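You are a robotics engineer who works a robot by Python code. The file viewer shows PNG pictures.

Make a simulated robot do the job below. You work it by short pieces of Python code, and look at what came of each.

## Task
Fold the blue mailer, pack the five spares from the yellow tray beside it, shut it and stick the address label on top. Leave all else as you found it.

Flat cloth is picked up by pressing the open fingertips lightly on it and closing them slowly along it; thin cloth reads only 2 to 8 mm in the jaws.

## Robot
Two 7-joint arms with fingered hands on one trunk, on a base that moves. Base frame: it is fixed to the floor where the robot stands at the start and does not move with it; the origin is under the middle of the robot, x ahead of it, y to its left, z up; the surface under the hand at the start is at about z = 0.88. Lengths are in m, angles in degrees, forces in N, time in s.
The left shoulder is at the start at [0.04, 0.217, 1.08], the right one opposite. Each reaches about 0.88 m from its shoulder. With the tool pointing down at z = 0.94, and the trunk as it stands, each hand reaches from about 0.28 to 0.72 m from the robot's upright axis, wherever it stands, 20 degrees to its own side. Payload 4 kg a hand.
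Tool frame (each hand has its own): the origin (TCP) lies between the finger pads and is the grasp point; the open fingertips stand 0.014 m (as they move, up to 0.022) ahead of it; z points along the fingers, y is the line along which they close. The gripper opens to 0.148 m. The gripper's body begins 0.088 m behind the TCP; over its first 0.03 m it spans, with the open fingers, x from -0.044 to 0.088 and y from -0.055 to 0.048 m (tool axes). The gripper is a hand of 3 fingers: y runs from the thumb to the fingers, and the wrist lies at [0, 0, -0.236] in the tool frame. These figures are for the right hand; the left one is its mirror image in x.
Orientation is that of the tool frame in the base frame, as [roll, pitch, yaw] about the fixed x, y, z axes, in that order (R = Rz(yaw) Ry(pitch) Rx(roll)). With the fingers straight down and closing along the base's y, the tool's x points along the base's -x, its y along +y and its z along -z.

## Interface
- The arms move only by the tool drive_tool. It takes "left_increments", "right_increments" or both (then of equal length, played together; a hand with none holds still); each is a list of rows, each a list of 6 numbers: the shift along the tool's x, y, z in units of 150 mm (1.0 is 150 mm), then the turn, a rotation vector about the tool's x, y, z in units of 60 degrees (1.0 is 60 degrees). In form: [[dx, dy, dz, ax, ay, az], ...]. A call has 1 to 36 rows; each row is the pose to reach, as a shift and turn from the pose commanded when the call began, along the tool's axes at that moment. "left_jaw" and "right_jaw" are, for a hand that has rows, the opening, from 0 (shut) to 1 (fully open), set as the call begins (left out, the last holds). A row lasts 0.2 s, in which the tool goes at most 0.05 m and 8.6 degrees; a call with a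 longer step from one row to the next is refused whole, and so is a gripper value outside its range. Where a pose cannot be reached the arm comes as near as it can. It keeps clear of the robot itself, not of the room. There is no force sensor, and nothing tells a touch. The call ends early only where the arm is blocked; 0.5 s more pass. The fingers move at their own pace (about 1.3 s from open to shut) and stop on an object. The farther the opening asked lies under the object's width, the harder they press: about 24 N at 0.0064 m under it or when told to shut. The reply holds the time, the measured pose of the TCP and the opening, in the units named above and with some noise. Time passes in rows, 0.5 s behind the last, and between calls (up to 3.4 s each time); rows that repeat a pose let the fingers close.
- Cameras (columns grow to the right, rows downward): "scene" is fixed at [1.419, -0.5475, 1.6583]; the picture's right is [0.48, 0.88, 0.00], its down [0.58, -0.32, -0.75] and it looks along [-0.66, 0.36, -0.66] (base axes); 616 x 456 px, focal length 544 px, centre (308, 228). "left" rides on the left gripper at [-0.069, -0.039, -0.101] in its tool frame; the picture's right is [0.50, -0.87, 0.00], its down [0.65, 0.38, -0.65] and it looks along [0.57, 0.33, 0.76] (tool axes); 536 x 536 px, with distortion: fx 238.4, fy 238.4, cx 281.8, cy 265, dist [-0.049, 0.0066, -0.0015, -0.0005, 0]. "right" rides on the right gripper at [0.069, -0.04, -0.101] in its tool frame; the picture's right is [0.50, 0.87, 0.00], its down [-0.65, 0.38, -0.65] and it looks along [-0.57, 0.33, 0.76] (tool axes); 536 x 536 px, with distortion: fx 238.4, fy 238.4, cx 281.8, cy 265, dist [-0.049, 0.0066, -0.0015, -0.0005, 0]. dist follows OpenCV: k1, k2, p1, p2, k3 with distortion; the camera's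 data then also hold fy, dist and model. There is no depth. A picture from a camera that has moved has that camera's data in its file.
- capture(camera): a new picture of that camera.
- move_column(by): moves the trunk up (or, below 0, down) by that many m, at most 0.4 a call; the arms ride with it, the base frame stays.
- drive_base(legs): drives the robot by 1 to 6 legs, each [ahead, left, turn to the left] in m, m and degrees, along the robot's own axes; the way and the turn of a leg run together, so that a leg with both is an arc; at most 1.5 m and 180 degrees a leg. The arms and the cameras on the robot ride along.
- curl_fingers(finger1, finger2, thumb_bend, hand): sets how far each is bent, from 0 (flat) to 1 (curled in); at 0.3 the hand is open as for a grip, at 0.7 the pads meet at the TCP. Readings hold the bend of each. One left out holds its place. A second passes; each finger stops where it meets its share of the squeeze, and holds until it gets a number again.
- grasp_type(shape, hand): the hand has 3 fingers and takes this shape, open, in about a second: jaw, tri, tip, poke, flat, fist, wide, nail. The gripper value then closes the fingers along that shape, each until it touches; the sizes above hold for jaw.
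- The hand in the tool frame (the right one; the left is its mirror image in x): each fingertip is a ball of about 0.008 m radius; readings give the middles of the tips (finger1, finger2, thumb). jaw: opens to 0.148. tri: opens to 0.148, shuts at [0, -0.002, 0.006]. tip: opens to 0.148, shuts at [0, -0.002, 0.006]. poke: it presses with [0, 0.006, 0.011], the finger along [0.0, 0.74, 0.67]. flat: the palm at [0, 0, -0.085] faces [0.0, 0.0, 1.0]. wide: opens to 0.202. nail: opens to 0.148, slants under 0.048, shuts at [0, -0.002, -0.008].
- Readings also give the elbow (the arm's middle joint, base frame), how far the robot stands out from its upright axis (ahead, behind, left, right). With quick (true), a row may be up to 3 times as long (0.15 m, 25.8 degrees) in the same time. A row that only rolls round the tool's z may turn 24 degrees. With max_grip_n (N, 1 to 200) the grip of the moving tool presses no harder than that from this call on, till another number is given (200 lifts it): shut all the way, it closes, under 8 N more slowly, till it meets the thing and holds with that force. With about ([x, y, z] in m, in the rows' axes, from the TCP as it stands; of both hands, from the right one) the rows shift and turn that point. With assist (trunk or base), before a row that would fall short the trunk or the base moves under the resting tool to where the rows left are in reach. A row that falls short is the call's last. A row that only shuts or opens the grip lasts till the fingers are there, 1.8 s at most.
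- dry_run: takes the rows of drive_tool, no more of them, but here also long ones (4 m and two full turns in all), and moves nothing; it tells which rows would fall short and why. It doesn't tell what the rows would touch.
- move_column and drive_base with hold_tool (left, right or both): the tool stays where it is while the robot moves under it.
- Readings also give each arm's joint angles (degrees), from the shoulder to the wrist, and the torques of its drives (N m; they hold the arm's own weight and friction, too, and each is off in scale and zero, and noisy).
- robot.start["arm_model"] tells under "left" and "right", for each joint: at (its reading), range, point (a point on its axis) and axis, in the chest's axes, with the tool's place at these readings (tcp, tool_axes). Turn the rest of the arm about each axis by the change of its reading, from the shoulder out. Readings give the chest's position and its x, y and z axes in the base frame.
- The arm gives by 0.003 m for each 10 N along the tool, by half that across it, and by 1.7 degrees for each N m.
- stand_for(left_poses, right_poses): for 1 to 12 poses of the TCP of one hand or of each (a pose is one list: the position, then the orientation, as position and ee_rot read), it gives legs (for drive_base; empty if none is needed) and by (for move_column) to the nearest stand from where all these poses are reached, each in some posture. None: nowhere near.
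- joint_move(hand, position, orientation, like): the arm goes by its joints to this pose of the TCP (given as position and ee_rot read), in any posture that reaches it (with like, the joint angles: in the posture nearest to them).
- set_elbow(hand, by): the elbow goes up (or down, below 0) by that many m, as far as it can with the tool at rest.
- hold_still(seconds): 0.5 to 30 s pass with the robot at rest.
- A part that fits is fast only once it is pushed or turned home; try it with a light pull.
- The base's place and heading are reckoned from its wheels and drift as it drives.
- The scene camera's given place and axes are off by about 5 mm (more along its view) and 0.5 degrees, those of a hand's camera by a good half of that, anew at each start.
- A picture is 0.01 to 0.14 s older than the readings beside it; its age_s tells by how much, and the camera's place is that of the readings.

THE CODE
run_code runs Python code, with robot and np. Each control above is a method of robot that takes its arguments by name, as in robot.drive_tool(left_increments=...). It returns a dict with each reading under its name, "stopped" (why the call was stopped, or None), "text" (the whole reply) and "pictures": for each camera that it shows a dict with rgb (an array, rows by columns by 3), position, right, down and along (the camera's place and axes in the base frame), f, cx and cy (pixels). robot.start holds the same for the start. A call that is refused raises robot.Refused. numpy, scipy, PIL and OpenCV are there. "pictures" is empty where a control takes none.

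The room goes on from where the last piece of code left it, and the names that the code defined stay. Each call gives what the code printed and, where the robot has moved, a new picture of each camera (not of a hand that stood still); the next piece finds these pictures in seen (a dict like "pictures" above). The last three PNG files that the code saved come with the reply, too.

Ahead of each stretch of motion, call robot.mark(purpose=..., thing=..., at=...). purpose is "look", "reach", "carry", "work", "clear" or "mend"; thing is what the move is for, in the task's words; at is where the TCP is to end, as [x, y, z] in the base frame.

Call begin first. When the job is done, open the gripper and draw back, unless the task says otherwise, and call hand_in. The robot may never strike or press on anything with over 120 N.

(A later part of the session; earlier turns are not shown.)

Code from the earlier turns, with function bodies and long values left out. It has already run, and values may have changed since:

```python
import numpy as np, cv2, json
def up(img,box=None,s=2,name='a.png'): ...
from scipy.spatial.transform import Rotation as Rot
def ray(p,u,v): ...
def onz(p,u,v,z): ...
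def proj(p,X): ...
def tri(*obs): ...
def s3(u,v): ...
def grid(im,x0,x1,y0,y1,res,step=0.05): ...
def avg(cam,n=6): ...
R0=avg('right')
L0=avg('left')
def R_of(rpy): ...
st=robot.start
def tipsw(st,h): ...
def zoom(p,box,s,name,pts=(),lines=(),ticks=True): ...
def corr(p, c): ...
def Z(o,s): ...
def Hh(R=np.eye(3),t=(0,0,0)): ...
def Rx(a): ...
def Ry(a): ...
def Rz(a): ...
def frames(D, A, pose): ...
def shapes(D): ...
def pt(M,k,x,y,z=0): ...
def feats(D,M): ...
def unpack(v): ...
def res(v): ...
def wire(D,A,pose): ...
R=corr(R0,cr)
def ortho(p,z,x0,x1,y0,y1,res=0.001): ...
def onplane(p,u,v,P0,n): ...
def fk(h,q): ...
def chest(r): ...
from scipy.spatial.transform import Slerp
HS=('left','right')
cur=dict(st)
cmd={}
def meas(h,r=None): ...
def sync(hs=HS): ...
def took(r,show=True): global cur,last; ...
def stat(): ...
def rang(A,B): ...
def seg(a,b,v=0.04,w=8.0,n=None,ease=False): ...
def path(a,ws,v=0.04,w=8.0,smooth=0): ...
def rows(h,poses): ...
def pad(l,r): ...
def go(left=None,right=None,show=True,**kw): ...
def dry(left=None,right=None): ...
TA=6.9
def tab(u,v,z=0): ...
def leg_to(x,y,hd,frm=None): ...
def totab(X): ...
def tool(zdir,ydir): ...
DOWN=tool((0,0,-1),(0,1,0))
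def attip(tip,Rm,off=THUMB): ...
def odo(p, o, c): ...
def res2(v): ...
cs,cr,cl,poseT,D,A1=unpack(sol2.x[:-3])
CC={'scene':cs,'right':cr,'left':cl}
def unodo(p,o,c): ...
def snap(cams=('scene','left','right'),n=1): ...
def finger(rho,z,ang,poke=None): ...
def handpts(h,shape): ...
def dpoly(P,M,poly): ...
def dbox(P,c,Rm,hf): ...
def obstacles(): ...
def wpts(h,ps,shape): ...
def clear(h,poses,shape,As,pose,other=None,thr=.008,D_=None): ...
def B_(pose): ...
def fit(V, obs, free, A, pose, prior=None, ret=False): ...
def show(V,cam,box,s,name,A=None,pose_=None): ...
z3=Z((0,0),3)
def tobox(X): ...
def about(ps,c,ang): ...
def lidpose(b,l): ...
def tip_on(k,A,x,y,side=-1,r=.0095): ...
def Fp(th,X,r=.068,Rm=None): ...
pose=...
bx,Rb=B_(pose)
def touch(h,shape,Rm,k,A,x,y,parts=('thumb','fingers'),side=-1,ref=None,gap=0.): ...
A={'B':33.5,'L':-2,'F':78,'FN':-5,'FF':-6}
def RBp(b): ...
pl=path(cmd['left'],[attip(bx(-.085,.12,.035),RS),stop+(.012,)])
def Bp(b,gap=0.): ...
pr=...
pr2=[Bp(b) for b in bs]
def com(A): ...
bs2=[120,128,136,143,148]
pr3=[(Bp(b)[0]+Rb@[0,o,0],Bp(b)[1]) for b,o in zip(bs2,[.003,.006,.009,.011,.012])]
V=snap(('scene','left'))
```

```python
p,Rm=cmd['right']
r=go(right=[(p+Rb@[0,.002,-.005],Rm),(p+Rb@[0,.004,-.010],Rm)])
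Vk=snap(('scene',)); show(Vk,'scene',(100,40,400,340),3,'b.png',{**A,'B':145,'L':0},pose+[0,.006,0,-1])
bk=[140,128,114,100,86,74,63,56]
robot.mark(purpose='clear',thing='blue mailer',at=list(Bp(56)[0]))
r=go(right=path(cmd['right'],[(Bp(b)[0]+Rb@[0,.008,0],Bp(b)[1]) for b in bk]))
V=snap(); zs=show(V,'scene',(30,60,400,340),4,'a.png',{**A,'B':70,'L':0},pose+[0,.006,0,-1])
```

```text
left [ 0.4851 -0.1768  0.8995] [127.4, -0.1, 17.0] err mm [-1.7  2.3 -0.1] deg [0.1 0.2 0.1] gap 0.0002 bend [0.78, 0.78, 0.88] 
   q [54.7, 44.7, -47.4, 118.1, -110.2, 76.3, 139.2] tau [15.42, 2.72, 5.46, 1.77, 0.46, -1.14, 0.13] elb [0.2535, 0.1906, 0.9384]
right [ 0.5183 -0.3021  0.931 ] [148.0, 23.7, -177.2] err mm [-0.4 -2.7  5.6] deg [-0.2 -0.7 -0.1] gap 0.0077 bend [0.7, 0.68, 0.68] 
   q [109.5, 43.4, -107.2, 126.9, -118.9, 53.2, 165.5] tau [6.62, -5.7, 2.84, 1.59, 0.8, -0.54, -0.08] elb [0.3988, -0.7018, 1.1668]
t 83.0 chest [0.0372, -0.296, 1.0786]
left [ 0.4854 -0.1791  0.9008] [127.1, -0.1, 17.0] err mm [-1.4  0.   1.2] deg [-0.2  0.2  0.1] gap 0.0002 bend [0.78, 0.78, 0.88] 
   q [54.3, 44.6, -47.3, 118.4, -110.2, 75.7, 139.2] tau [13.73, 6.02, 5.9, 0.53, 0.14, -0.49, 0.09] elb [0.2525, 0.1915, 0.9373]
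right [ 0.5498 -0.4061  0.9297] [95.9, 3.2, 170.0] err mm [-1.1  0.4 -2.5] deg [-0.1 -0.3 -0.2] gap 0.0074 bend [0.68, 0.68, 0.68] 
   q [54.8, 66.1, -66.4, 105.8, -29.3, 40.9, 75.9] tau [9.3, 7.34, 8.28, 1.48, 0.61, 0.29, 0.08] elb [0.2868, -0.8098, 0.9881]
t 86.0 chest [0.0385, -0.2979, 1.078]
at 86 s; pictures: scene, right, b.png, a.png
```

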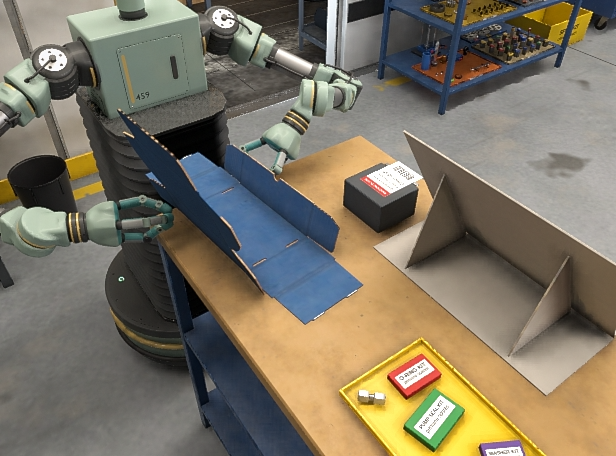

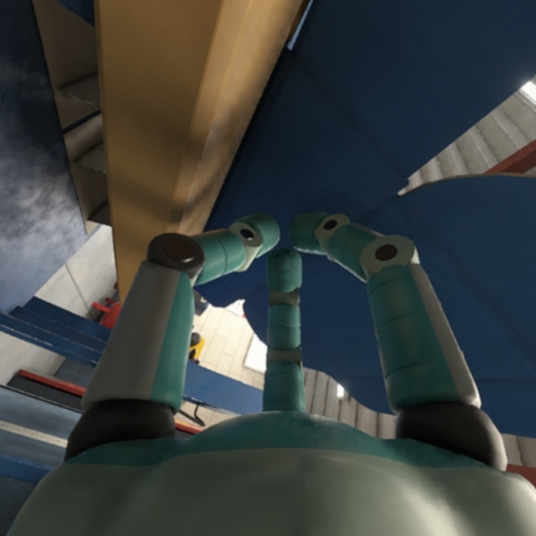

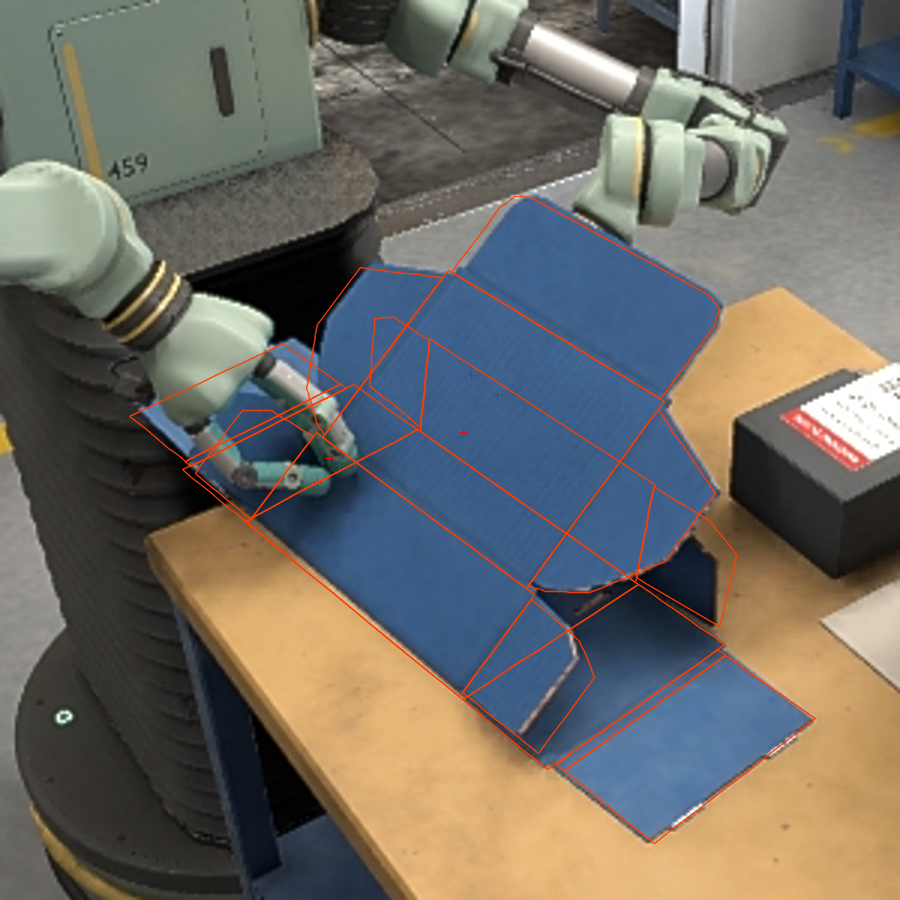

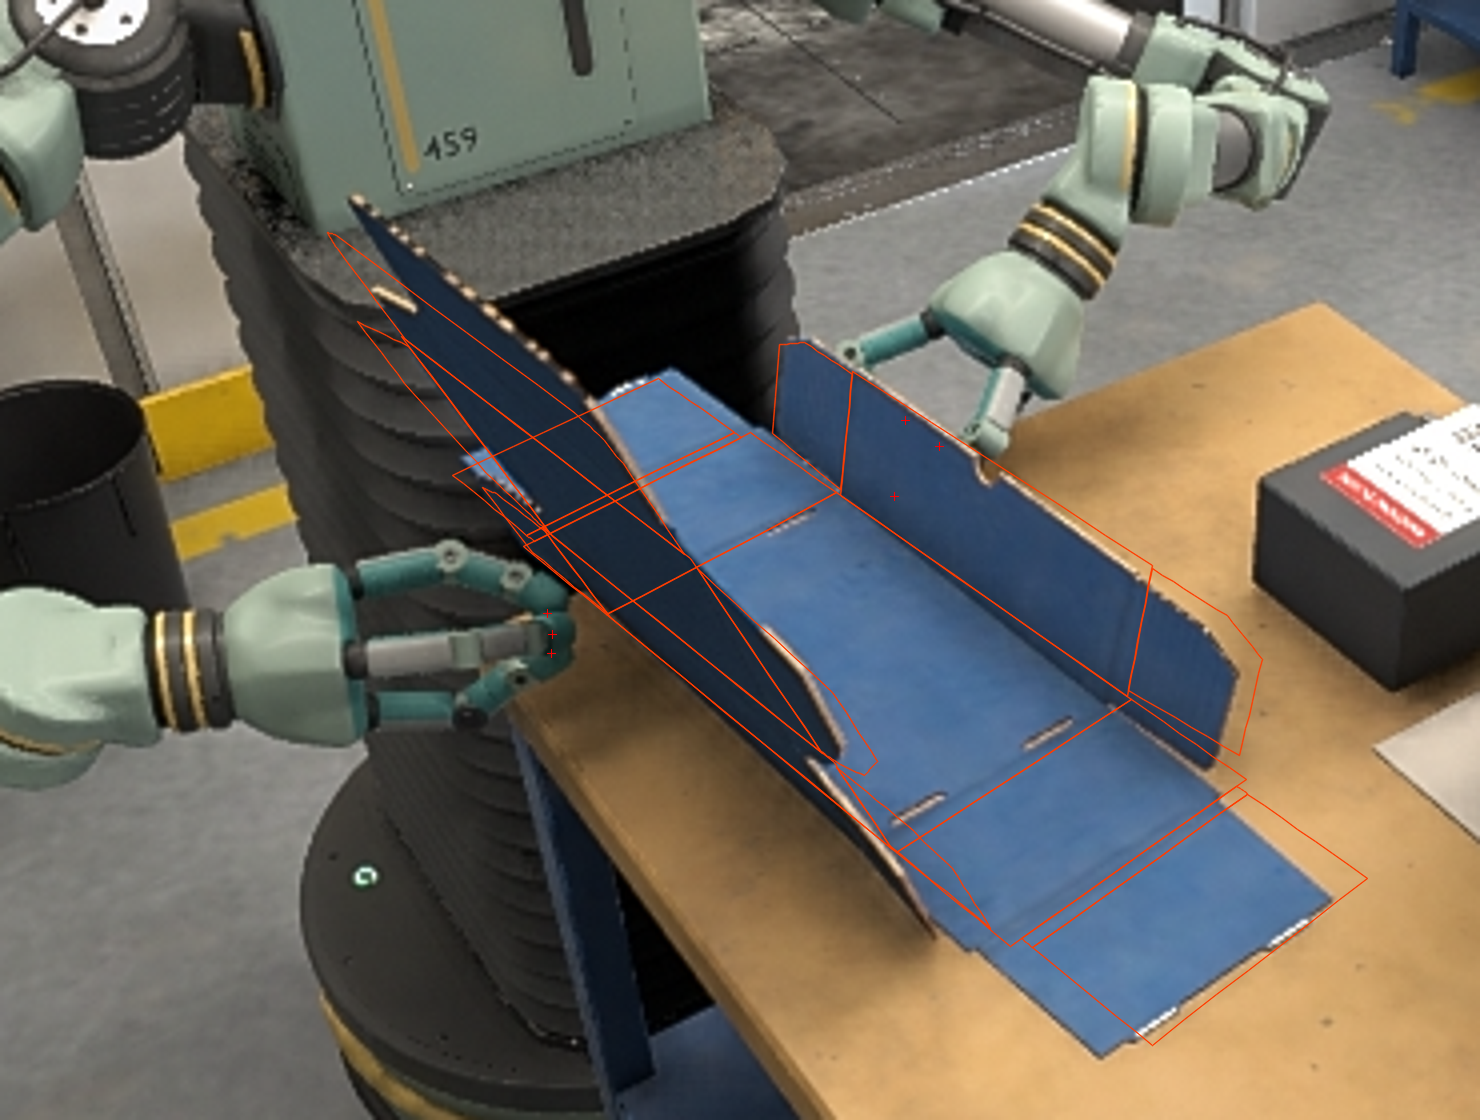

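```python
A,pose=fit(V,{'scene':{'iN3':zs(461,459),'iN2':zs(673,369),'iF2':zs(1101,1057),'iF3':zs(1333,902),'slFR':zs(918,810),'slFL':zs(1047,734),'slNL':zs(792,523),'FF2':zs(1238,676),'F2':zs(1131,575),'FN2':zs(778,343),'BF2':zs(898,876),'dF4':zs(806,672),'dN4':zs(374,288),'L3':zs(673,532),'oF2':zs(968,950)}},['x','y','yaw','B','L','F','FN','FF','BF'],{**A,'B':74},pose)
bx,Rb=B_(pose)
def cam_at(h,p,rpy):
    b=R0 if h=='right' else L0; Rs=R_of(st[h+'_ee_rot']);Ps=np.array(st[h+'_position']);Rn=R_of(rpy)@Rs.T
    q=dict(b);q['position']=np.array(p)+Rn@(b['position']-Ps)
    for k in('right','down','along'):q[k]=Rn@b[k]
    return corr(q,CC[h])
c1=cam_at('right',(.5035,-.353,1.1044),(-173.6,41,-160.5));c2_=cam_at('right',(.5243,-.4301,1.0958),(159.2,39.2,-178.5));c3=cam_at('right',(.5242,-.4296,1.0969),(144.3,36.2,172.4));c4=cam_at('right',(.5175,-.5087,1.1472),(180,0,-173));c5=cam_at('right',(.5502,-.523,1.0409),(126.8,27.7,163.4))
z2=Z((0,0),2)
print('A',tri((c1,*z2(168,130)),(c2_,*z2(103,250)),(c3,*z2(22,305)),(R,*z3(100,825))))
print('B',tri((c1,*z2(222,318)),(c2_,*z2(190,400)),(c3,*z2(152,438))))
print('knob',tri((c1,*z2(65,197)),(c2_,*z2(15,350)),(c5,*z2(70,575))))
print('leg foot',onz(c4,100,110,0),'leg up',[onplane(c4,0,132,np.array([1.064,-1.13,0]),np.array([1,0,0]))], 'bin',onz(c4,48,135,0))
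zr=show(V,'right',(0,0,536,536),2,'c.png')
```

```text
fit {'x': (0.5875, 0.0007), 'y': (-0.2544, 0.0007), 'yaw': (12.4, 0.1), 'B': (77.1, 3.7), 'L': (-5.6, 6.0), 'F': (79.5, 1.7), 'FN': (-0.8, 2.2), 'FF': (-6.4, 2.4), 'BF': (-9.5, 3.4)} rms 0.29 table [0.1349 0.1615 0.8826]
A (array([ 0.9752, -0.6196,  0.8696]), [0.002176840568960092, 0.00159426923750148, 0.0015480036325469823, 0.002163894365104792])
B (array([ 1.413 , -0.5676,  0.8773]), [0.0005912279851624278, 0.002393669769947296, 0.0028728480073850894])
knob (array([ 1.1439, -0.7047,  0.9285]), [0.0008919882137288826, 0.0007864085352094904, 0.00010677286640099876])
leg foot [ 1.0787 -1.1264  0.    ] leg up [array([ 1.064 , -1.1328,  0.5016])] bin [ 1.3443 -1.3184  0.    ]
at 86 s; pictures: c.png
```

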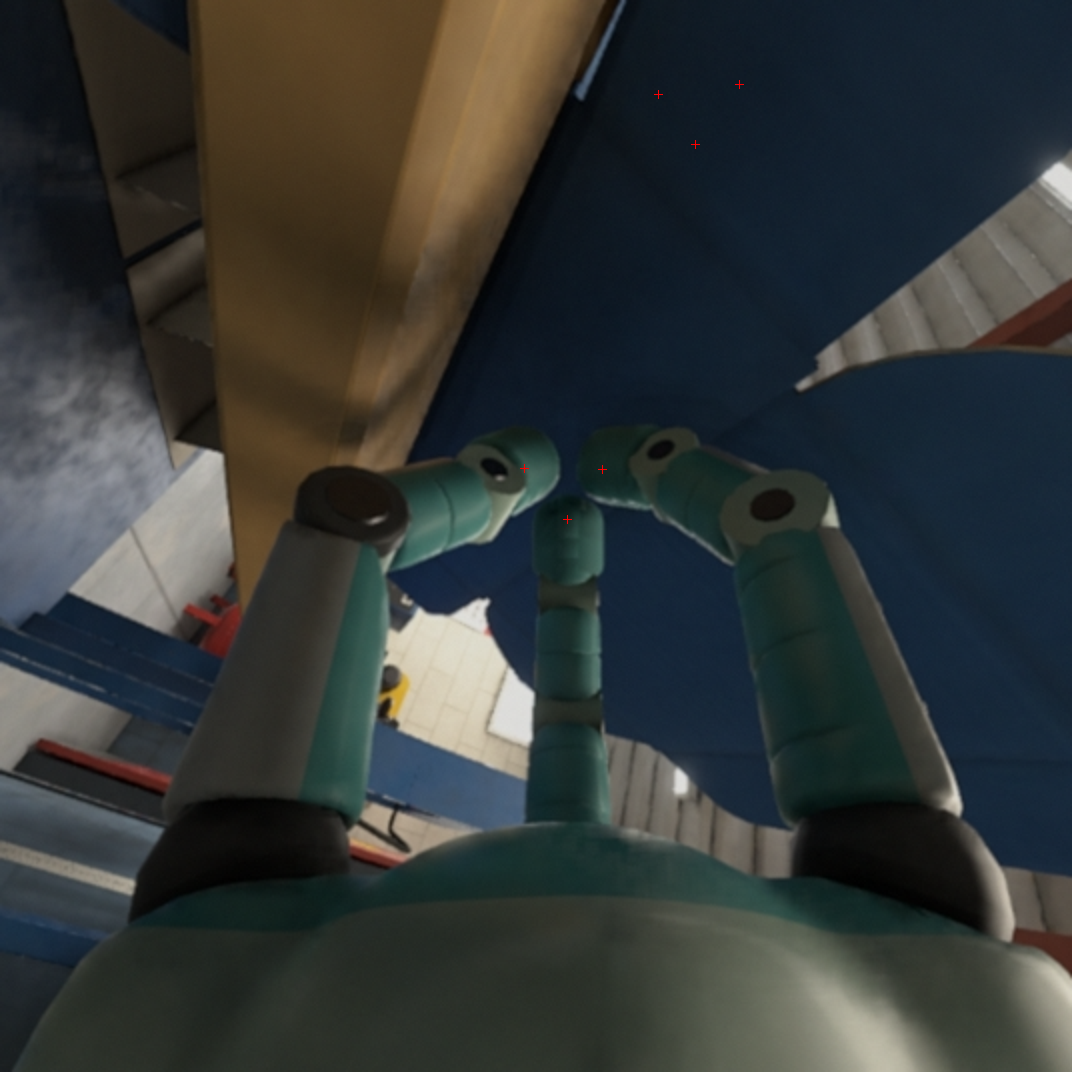

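```python
A.update(B=75,L=-2,BN=-6); Rt=Rz(TA)
sync()
def rob(a,l,z):
    x,y,hd=cur['robot x, y, heading']; return np.array([x,y,0])+Rz(hd)@np.array([a,l,0])+[0,0,z]
def via(R0_,R1_,s): return Slerp([0,1],Rot.from_matrix([R0_,R1_]))(s).as_matrix()
p0,R0c=cmd['left']; RLd=Rt@DOWN
Rmid=Rt@Rz(95)@DOWN
pl=path(cmd['left'],[(p0-R0c[:,2]*.05+[0,0,.015],via(R0c,Rmid,.1)),(rob(.45,.24,1.02),Rmid),(rob(.45,.37,1.04),RLd)],w=8.4)
p0,R0c=cmd['right']; RRh=Rt@Rz(60)@DOWN
pr=path(cmd['right'],[(p0-R0c[:,2]*.07,R0c),(rob(.37,-.31,1.0),via(R0c,RRh,.4)),(rob(.34,-.30,1.05),RRh)],w=8.4,smooth=1)
print(len(pl),len(pr)); clear('left',pl,'poke',A,pose,thr=.015); clear('right',pr,.05,A,pose,thr=.015); dry(pl,pr)
```

```text
26 16
   left ('thumb', 'F') min 8.5 mm at 0 rows 0 - 0
dry: left hand would fall short: row 25, 26 (row 25: joint 7 at its end (1 is at the shoulder); short by 0.004 m and 116.0 degrees; another posture of the arm reaches the last pose; with assist the robot looks for a place from which the rows are in reach)
left fingertips at the last pose, as now bent (base frame): [[0.451, 0.141, 1.071], [0.418, 0.138, 1.07], [0.435, 0.13, 1.032]]
right fingertips at the last pose, as now bent (base frame): [[0.396, -0.556, 1.046], [0.404, -0.538, 1.046], [0.417, -0.554, 1.046]]
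at 86 s; pictures: scene
```

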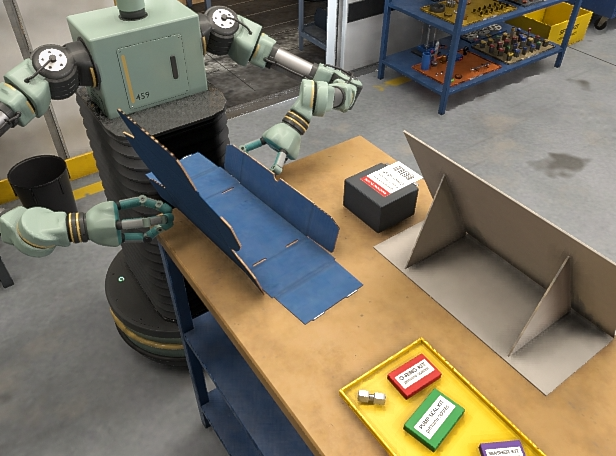

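```python
print(cur['time_s'])
dry(pl[:20],pr)
robot.mark(purpose='clear',thing='blue mailer',at=list(pl[-1][0]))
r=go(pl[:20],pr,show=False)
dry(pl[20:])
r=go(pl[20:])
```

```text
86.0
dry: every row is in reach
left fingertips at the last pose, as now bent (base frame): [[0.445, 0.084, 1.061], [0.425, 0.058, 1.06], [0.442, 0.065, 1.022]]
right fingertips at the last pose, as now bent (base frame): [[0.396, -0.556, 1.046], [0.404, -0.538, 1.046], [0.417, -0.554, 1.046]]
dry: every row is in reach
left fingertips at the last pose, as now bent (base frame): [[0.451, 0.141, 1.071], [0.418, 0.138, 1.07], [0.435, 0.13, 1.032]]
left [0.4341 0.1301 1.0381] [-179.8, -0.1, -173.2] err mm [-0.2  1.7 -1.9] deg [0.2 0.1 0.1] gap 0.0002 bend [0.78, 0.78, 0.88] 
   q [129.7, 58.7, -110.2, 96.7, -113.5, 127.0, -98.6] tau [13.55, -6.56, 6.12, -2.47, -0.15, 0.06, 0.01] elb [0.1848, 0.2379, 1.2114]
right [ 0.4061 -0.5495  1.0514] [180.0, -0.3, -113.0] err mm [0.5 0.5 1.4] deg [ 0.   0.3 -0.1] gap 0.0074 bend [0.68, 0.68, 0.68] 
   q [114.2, 61.0, -75.5, 122.7, -118.4, 147.1, 39.9] tau [8.55, -3.4, 5.44, -2.13, 0.11, -0.09, -0.04] elb [0.3178, -0.7868, 1.1712]
t 92.7 chest [0.0385, -0.2956, 1.0801]
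at 93 s; pictures: scene, right, left
```

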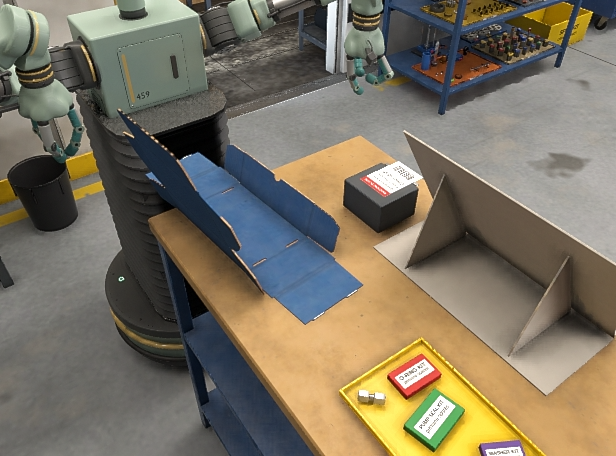

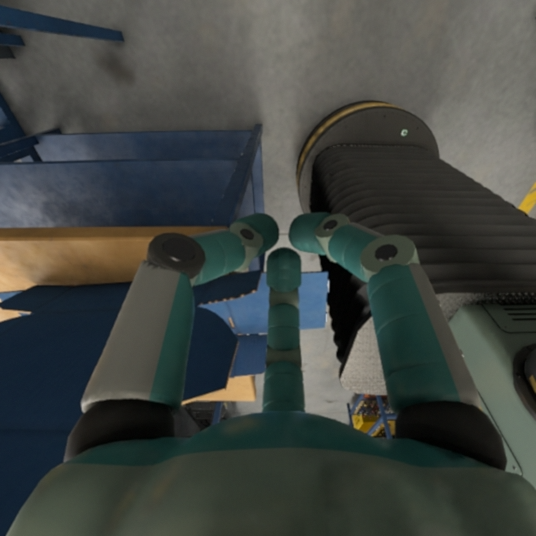

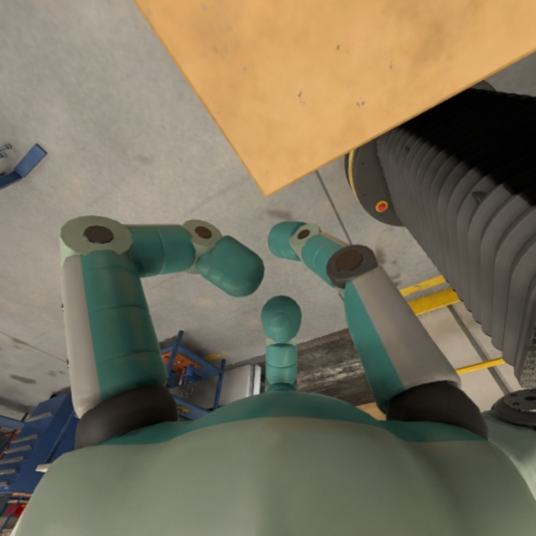

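```python
sync(); V=snap(('right','scene'))
print('leg2',totab(onz(V['right'],122,38,0)),'leg1',totab(onz(V['right'],259,125,0)))
def armpts(h,r=None):
    r=r or cur;c,Ax=chest(r);P=c+fk(h,r[h+'_joint angles'])[2]@Ax.T;out=[]
    for a,b,ra in((P[1],P[3],.065),(P[3],P[5],.05)):
        out+=[[*(a+s*(b-a)),ra] for s in np.linspace(0,1,9)]
    out.append([*P[3],.08]); return np.array(out)
def tabrob(u,v,hd): p=tab(u,v); return (p[0],p[1],TA+hd)
x0=tuple(cur['robot x, y, heading']); w1=tabrob(-.42,-.20,0); w2=tabrob(.165,-.315,90)
legs=[leg_to(*w1,frm=x0),leg_to(*w2,frm=w1)]; print(legs)
def along(x,leg,s):
    th=np.radians(leg[2]*s);Vv=np.eye(2) if abs(th)<1e-4 else np.array([[np.sin(th),-(1-np.cos(th))],[1-np.cos(th),np.sin(th)]])/th
    d=Rz(x[2])[:2,:2]@Vv@(np.array(leg[:2])*s);return (x[0]+d[0],x[1]+d[1],x[2]+leg[2]*s)
M=frames(D,A,pose);S_=shapes(D)
body={h:np.concatenate([np.c_[P,rr] for P,rr in wpts(h,meas(h),1.0 if h=='left' else .05).values()]+[armpts(h)]) for h in HS}
for x,leg in((x0,legs[0]),(w1,legs[1])):
    for s in np.linspace(0,1,8):
        y=along(x,leg,s);out=[]
        for h in HS:
            P=(body[h][:,:3]-[x0[0],x0[1],0])@Rz(y[2]-x0[2]).T+[y[0],y[1],0]
            ds={k:(dpoly(P,M[k],S_[k])-body[h][:,3]).min() for k in S_};k=min(ds,key=ds.get);out.append((h,k,round(ds[k],3)))
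        allp=np.array([pt(M,k,*q) for k in S_ for q in S_[k]]); lo=allp[allp[:,2]<.97]
        out.append(('bellows',round(dbox(lo,np.array([y[0],y[1],.6]),Rz(y[2]),np.array([.235,.19,.4])).min(),3)))
        print(totab([y[0],y[1],0])[:2],out)
```

```text
leg2 [ 0.4942 -0.2747  0.    ] leg1 [0.0131 0.0144 0.    ]
[[0.001227104031704106, -0.389980859112343, 0.0], [0.369137136796801, -0.5497787143782139, 90.0]]
[-0.4212  0.19  ] [('left', 'F', np.float64(0.23)), ('right', 'dN', np.float64(0.075)), ('bellows', np.float64(0.022))]
[-0.4211  0.1343] [('left', 'F', np.float64(0.178)), ('right', 'dN', np.float64(0.125)), ('bellows', np.float64(0.022))]
[-0.4209  0.0786] [('left', 'F', np.float64(0.128)), ('right', 'dN', np.float64(0.179)), ('bellows', np.float64(0.022))]
[-0.4207  0.0228] [('left', 'F', np.float64(0.085)), ('right', 'dN', np.float64(0.233)), ('bellows', np.float64(0.022))]
[-0.4205 -0.0329] [('left', 'F', np.float64(0.062)), ('right', 'dN', np.float64(0.288)), ('bellows', np.float64(0.036))]
[-0.4204 -0.0886] [('left', 'F', np.float64(0.074)), ('right', 'dN', np.float64(0.343)), ('bellows', np.float64(0.036))]
[-0.4202 -0.1443] [('left', 'F', np.float64(0.062)), ('right', 'T', np.float64(0.396)), ('bellows', np.float64(0.038))]
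[-0.42 -0.2 ] [('left', 'L', np.float64(0.049)), ('right', 'T', np.float64(0.449)), ('bellows', np.float64(0.079))]
[-0.42 -0.2 ] [('left', 'L', np.float64(0.049)), ('right', 'T', np.float64(0.449)), ('bellows', np.float64(0.079))]
[-0.3589 -0.272 ] [('left', 'F', np.float64(0.06)), ('right', 'T', np.float64(0.42)), ('bellows', np.float64(0.098))]
[-0.2834 -0.3286] [('left', 'F', np.float64(0.064)), ('right', 'T', np.float64(0.39)), ('bellows', np.float64(0.116))]
[-0.1971 -0.367 ] [('left', 'FN', np.float64(0.075)), ('right', 'T', np.float64(0.34)), ('bellows', np.float64(0.134))]
[-0.1045 -0.3852] [('left', 'FN', np.float64(0.093)), ('right', 'T', np.float64(0.274)), ('bellows', np.float64(0.136))]
[-0.0101 -0.3823] [('left', 'FN', np.float64(0.113)), ('right', 'T', np.float64(0.213)), ('bellows', np.float64(0.132))]
[ 0.0812 -0.3585] [('left', 'FN', np.float64(0.121)), ('right', 'dF', np.float64(0.135)), ('bellows', np.float64(0.127))]
[ 0.165 -0.315] [('left', 'dN', np.float64(0.132)), ('right', 'dF', np.float64(0.081)), ('bellows', np.float64(0.121))]
at 93 s; pictures: none, as the robot has not moved
```

```python
w1=tabrob(-.435,-.20,0); w2=tabrob(.16,-.318,90)
legs=[leg_to(*w1,frm=x0),leg_to(*w2,frm=w1)]
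robot.mark(purpose='reach',thing='blue mailer',at=list(tab(-.21,.13,1.04)))
r=took(robot.drive_base(legs=legs),False); print(cur['robot x, y, heading'],totab(cur['robot x, y, heading'][:2]+[0]))
r=took(robot.grasp_type(shape='jaw',hand='left'),False); sync(); stat()
V=snap(n=2)
zs=show(V,'scene',(0,0,616,456),2,'a.png',A,pose); zl=show(V,'left',(0,0,536,536),2,'b.png',A,pose); zr=show(V,'right',(0,0,536,536),2,'c.png',A,pose)
```

```text
[0.6738, -0.7123, 98.7] [ 0.1656 -0.3034  0.    ]
left [ 0.2353 -0.3243  1.0393] [-179.9, -0.1, -81.5] err mm [0. 0. 0.] deg [0. 0. 0.] gap 0.1455 bend [0.33, 0.32, 0.3] 
   q [129.7, 58.7, -110.2, 96.8, -113.6, 127.1, -98.5] tau [12.99, -6.74, 6.14, -2.43, -0.15, -0.03, 0.06] elb [0.1331, -0.5786, 1.2092]
right [ 0.9138 -0.3343  1.0518] [179.8, -0.3, -21.3] err mm [0. 0. 0.] deg [0. 0. 0.] gap 0.0074 bend [0.68, 0.68, 0.68] 
   q [114.2, 60.9, -75.5, 122.7, -118.4, 147.2, 40.0] tau [8.48, -3.25, 5.7, -1.91, 0.11, -0.1, 0.0] elb [1.1557, -0.4161, 1.1715]
t 99.8 chest [0.6732, -0.7089, 1.0798]
at 100 s; pictures: scene, right, left, a.png, b.png, c.png
```

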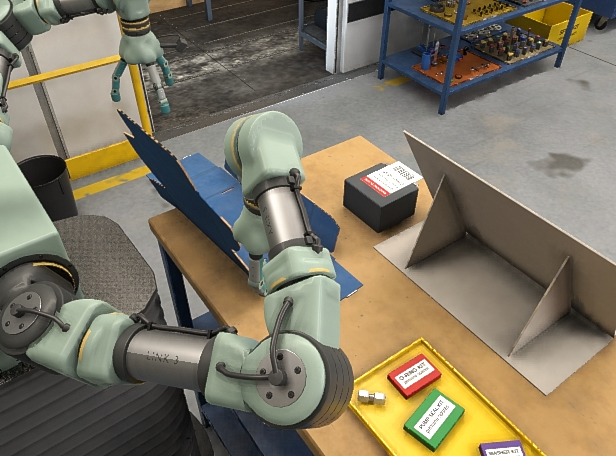

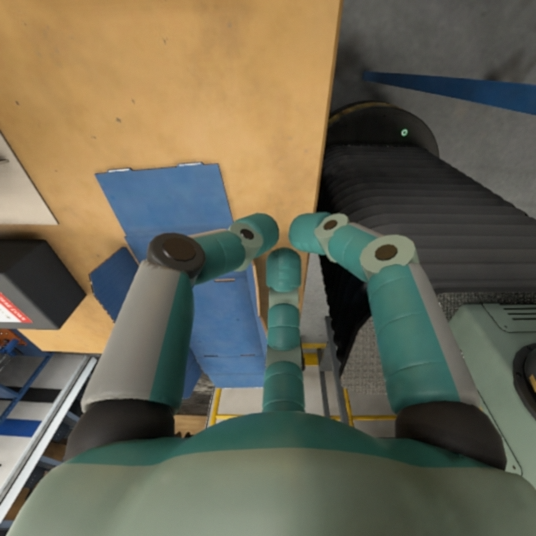

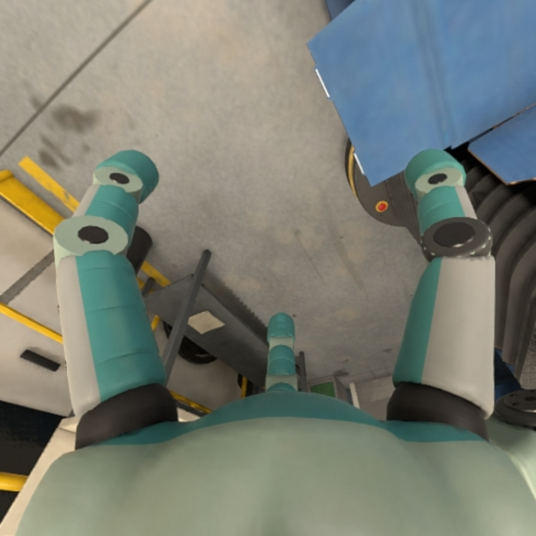

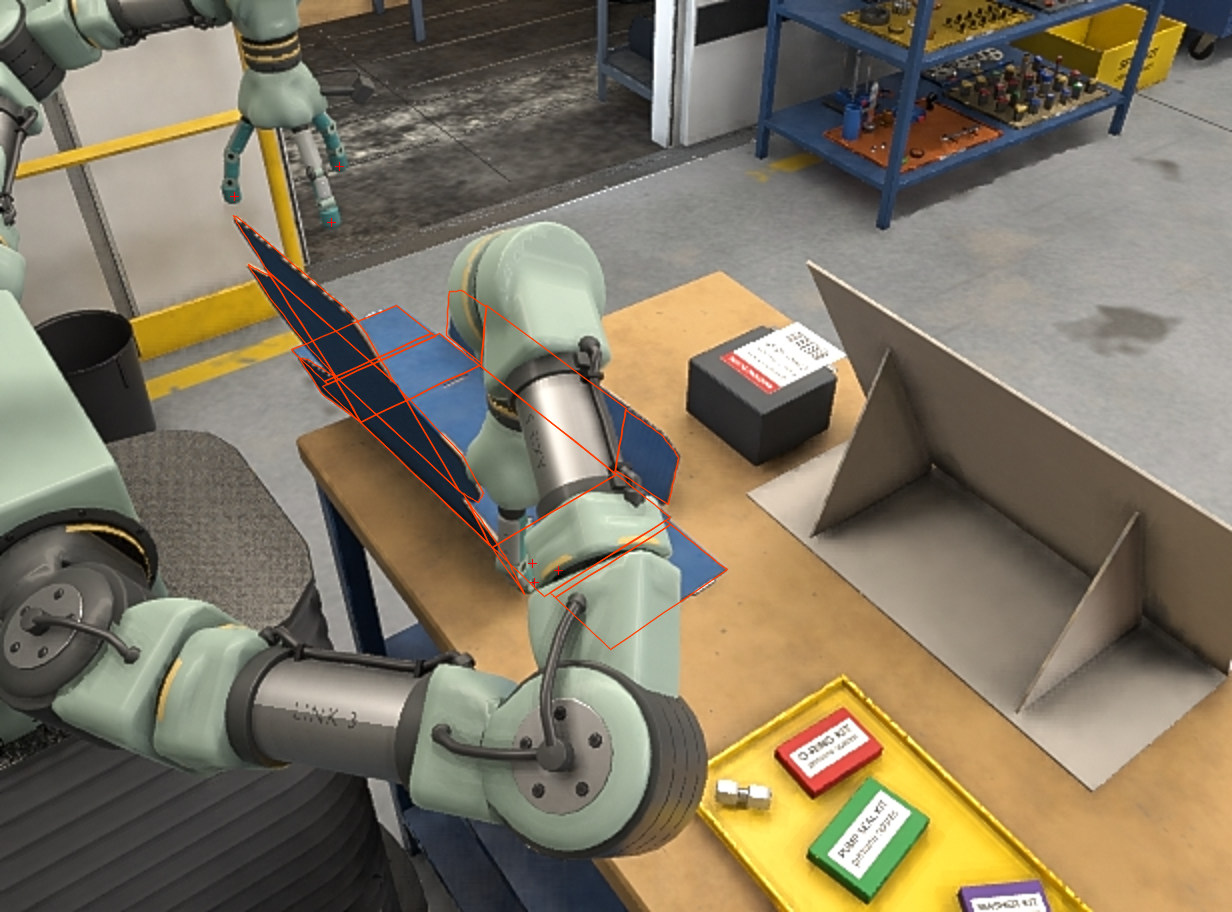

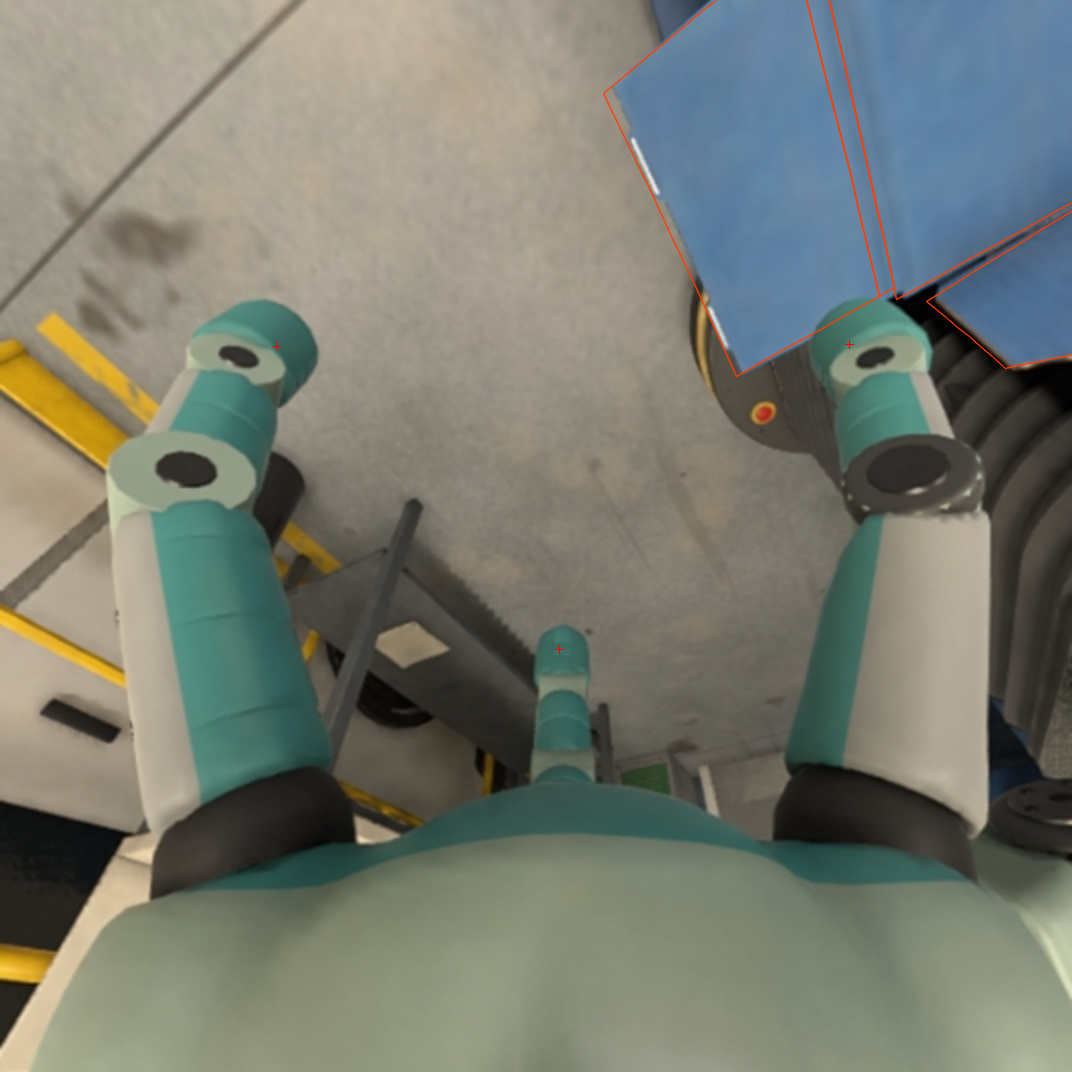

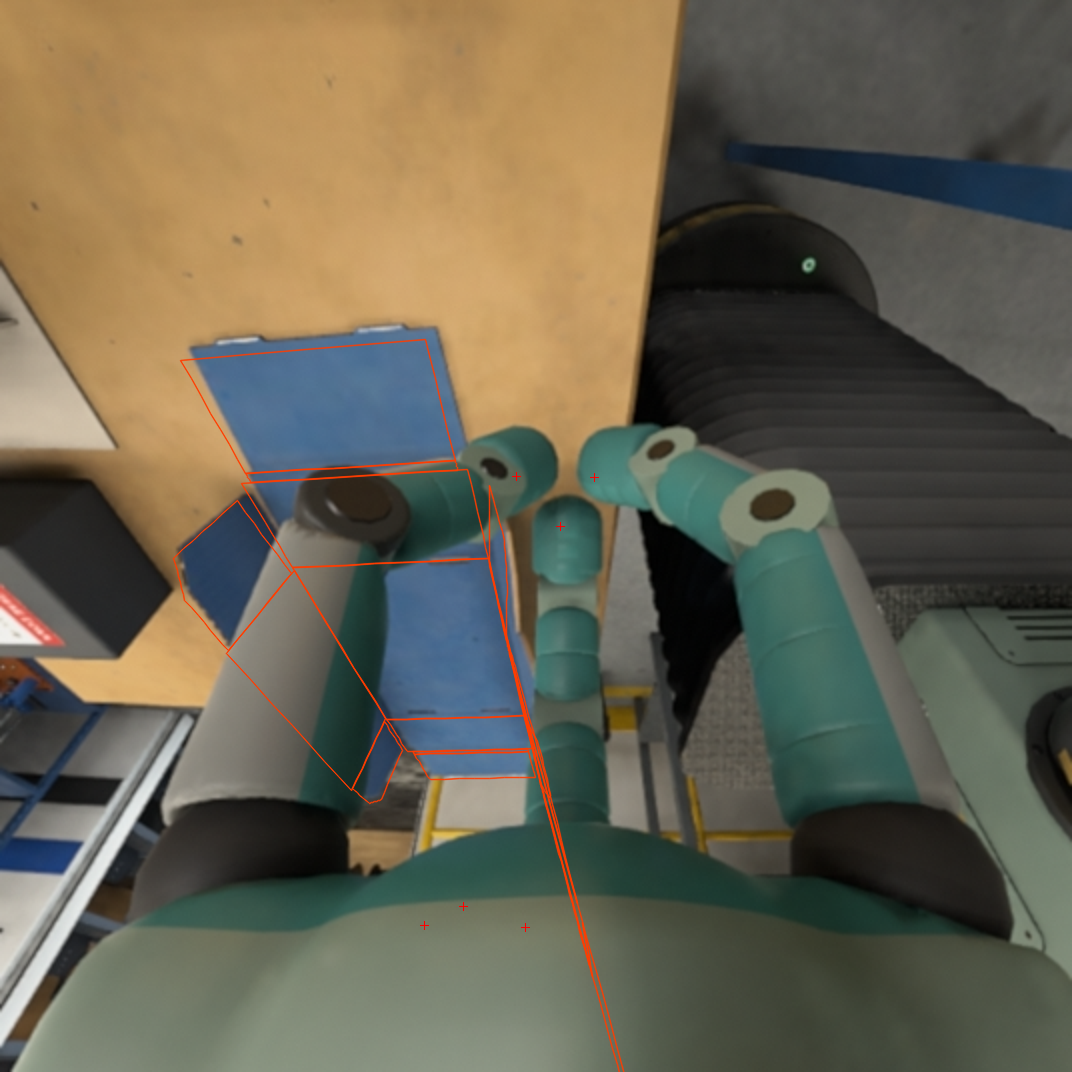

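```python
import inspect
V=snap(n=4)
show(V,'left',(0,0,536,536),2,'l.png',A,pose);show(V,'right',(0,0,536,536),2,'r.png',A,pose);show(V,'scene',(0,0,616,456),2,'s.png',A,pose)
stat()
```

```text
left [ 0.2353 -0.3243  1.0393] [-179.9, -0.1, -81.5] err mm [0. 0. 0.] deg [0. 0. 0.] gap 0.1455 bend [0.33, 0.32, 0.3] 
   q [129.7, 58.7, -110.2, 96.8, -113.6, 127.1, -98.5] tau [12.99, -6.74, 6.14, -2.43, -0.15, -0.03, 0.06] elb [0.1331, -0.5786, 1.2092]
right [ 0.9138 -0.3343  1.0518] [179.8, -0.3, -21.3] err mm [0. 0. 0.] deg [0. 0. 0.] gap 0.0074 bend [0.68, 0.68, 0.68] 
   q [114.2, 60.9, -75.5, 122.7, -118.4, 147.2, 40.0] tau [8.48, -3.25, 5.7, -1.91, 0.11, -0.1, 0.0] elb [1.1557, -0.4161, 1.1715]
t 99.8 chest [0.6732, -0.7089, 1.0798]
at 100 s; pictures: l.png, r.png, s.png
```

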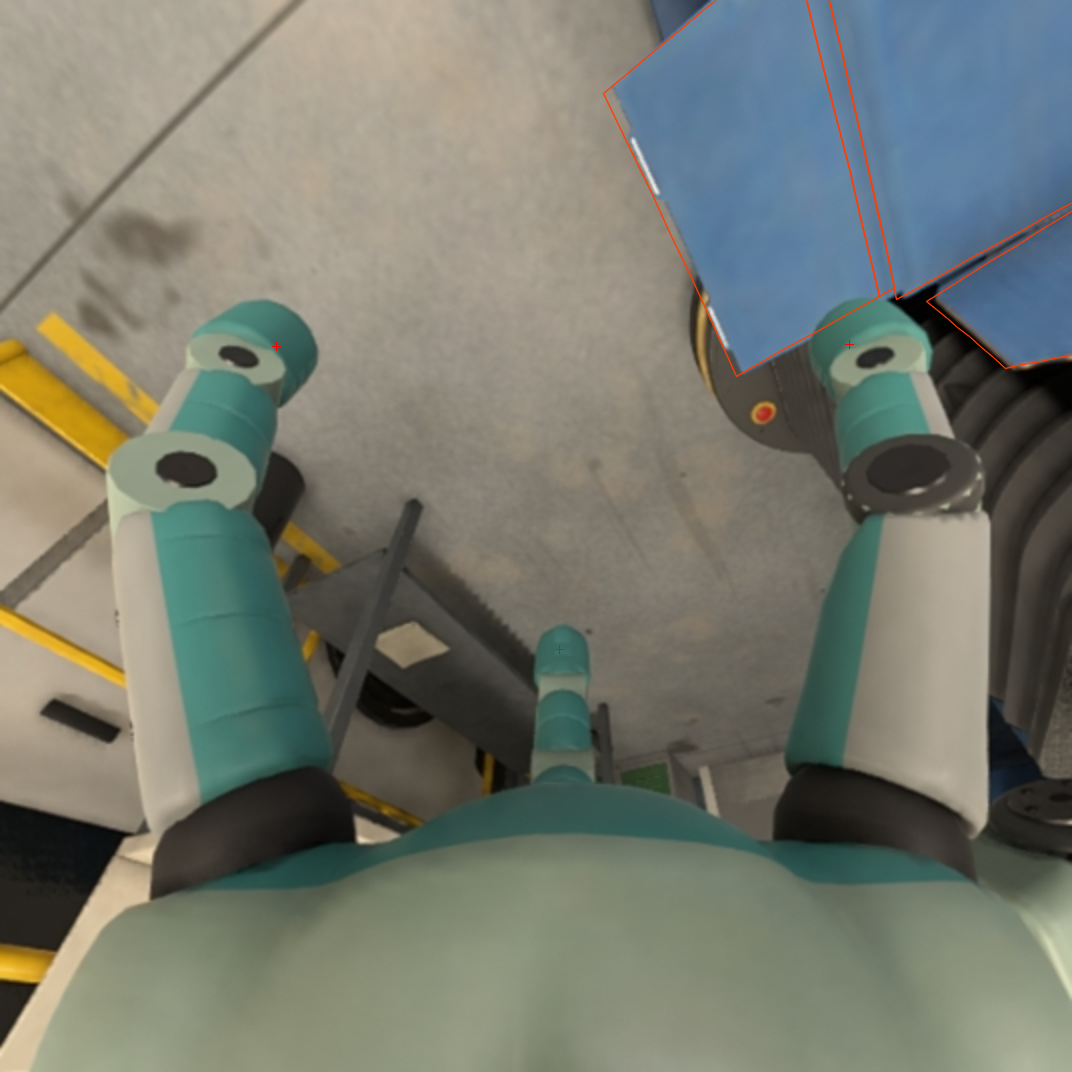

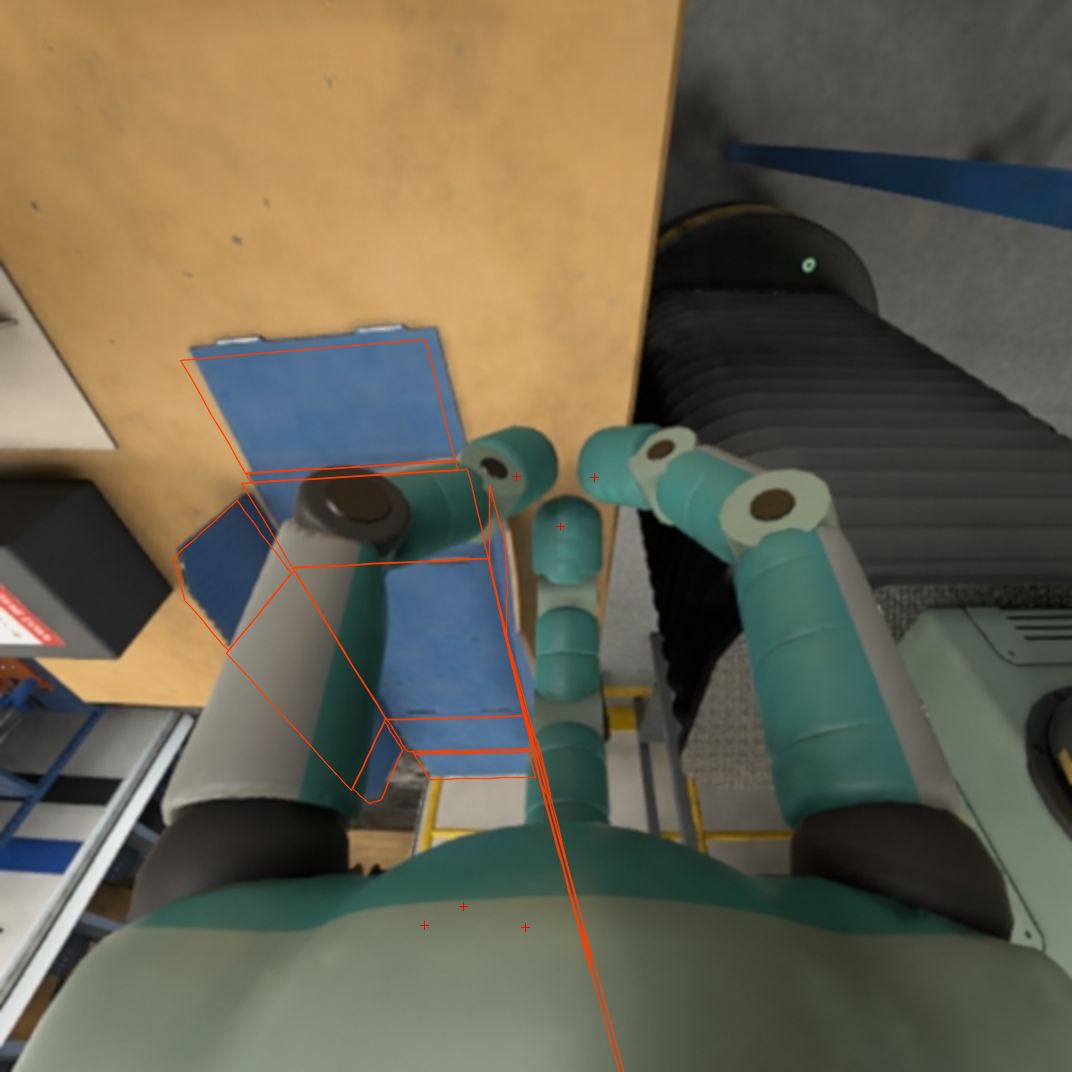

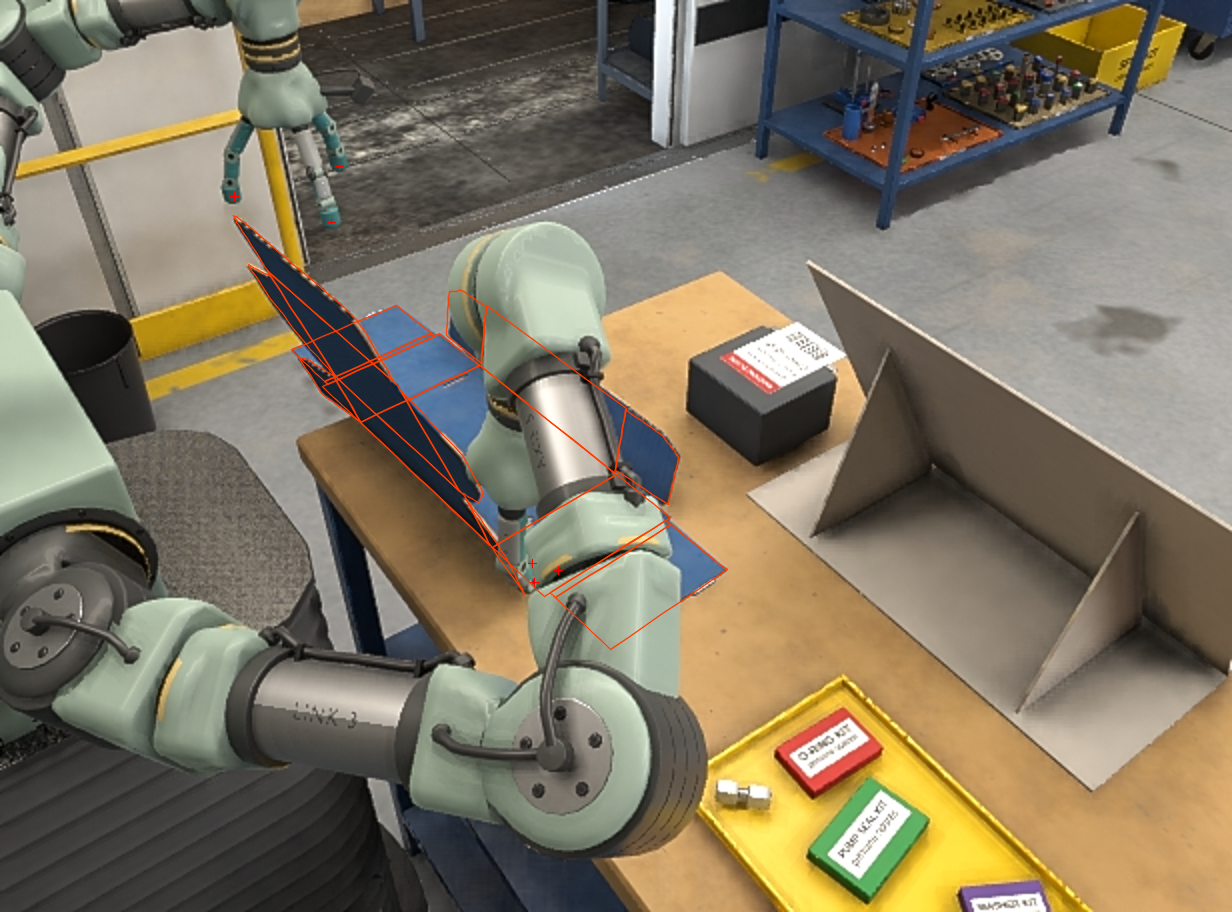

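```python
z2=Z((0,0),2)
pose_old=pose.copy()
obs={'right':{'iF3':z2(191,347),'iF2':z2(437,327),'FF2':z2(176,553)},'left':{'iN2':z2(613,89),'iN3':z2(742,371),'BN1':z2(935,299),'BN2':z2(1008,365)}}
A1,p1=fit(V,obs,['x','y','yaw','BN','FF'],A,pose)
A2,p2=fit(V,obs,['x','y','yaw','BN','FF','oN','oF'],A,pose)
show(V,'right',(60,140,300,420),4,'r.png',A1,p1);show(V,'left',(280,0,536,220),4,'l.png',A1,p1)
```

```text
fit {'x': (0.5924, 0.0008), 'y': (-0.2581, 0.0009), 'yaw': (11.7, 0.2), 'BN': (-4.5, 1.3), 'FF': (-8.3, 1.7)} rms 1.0 table [0.1393 0.1573 0.8826]
fit {'x': (0.5921, 0.0007), 'y': (-0.2567, 0.001), 'yaw': (12.0, 0.2), 'BN': (-5.1, 1.1), 'FF': (-6.2, 1.7), 'oN': (-1.3, 1.1), 'oF': (-2.4, 1.0)} rms 0.62 table [0.1392 0.1587 0.8826]
at 100 s; pictures: r.png, l.png
```

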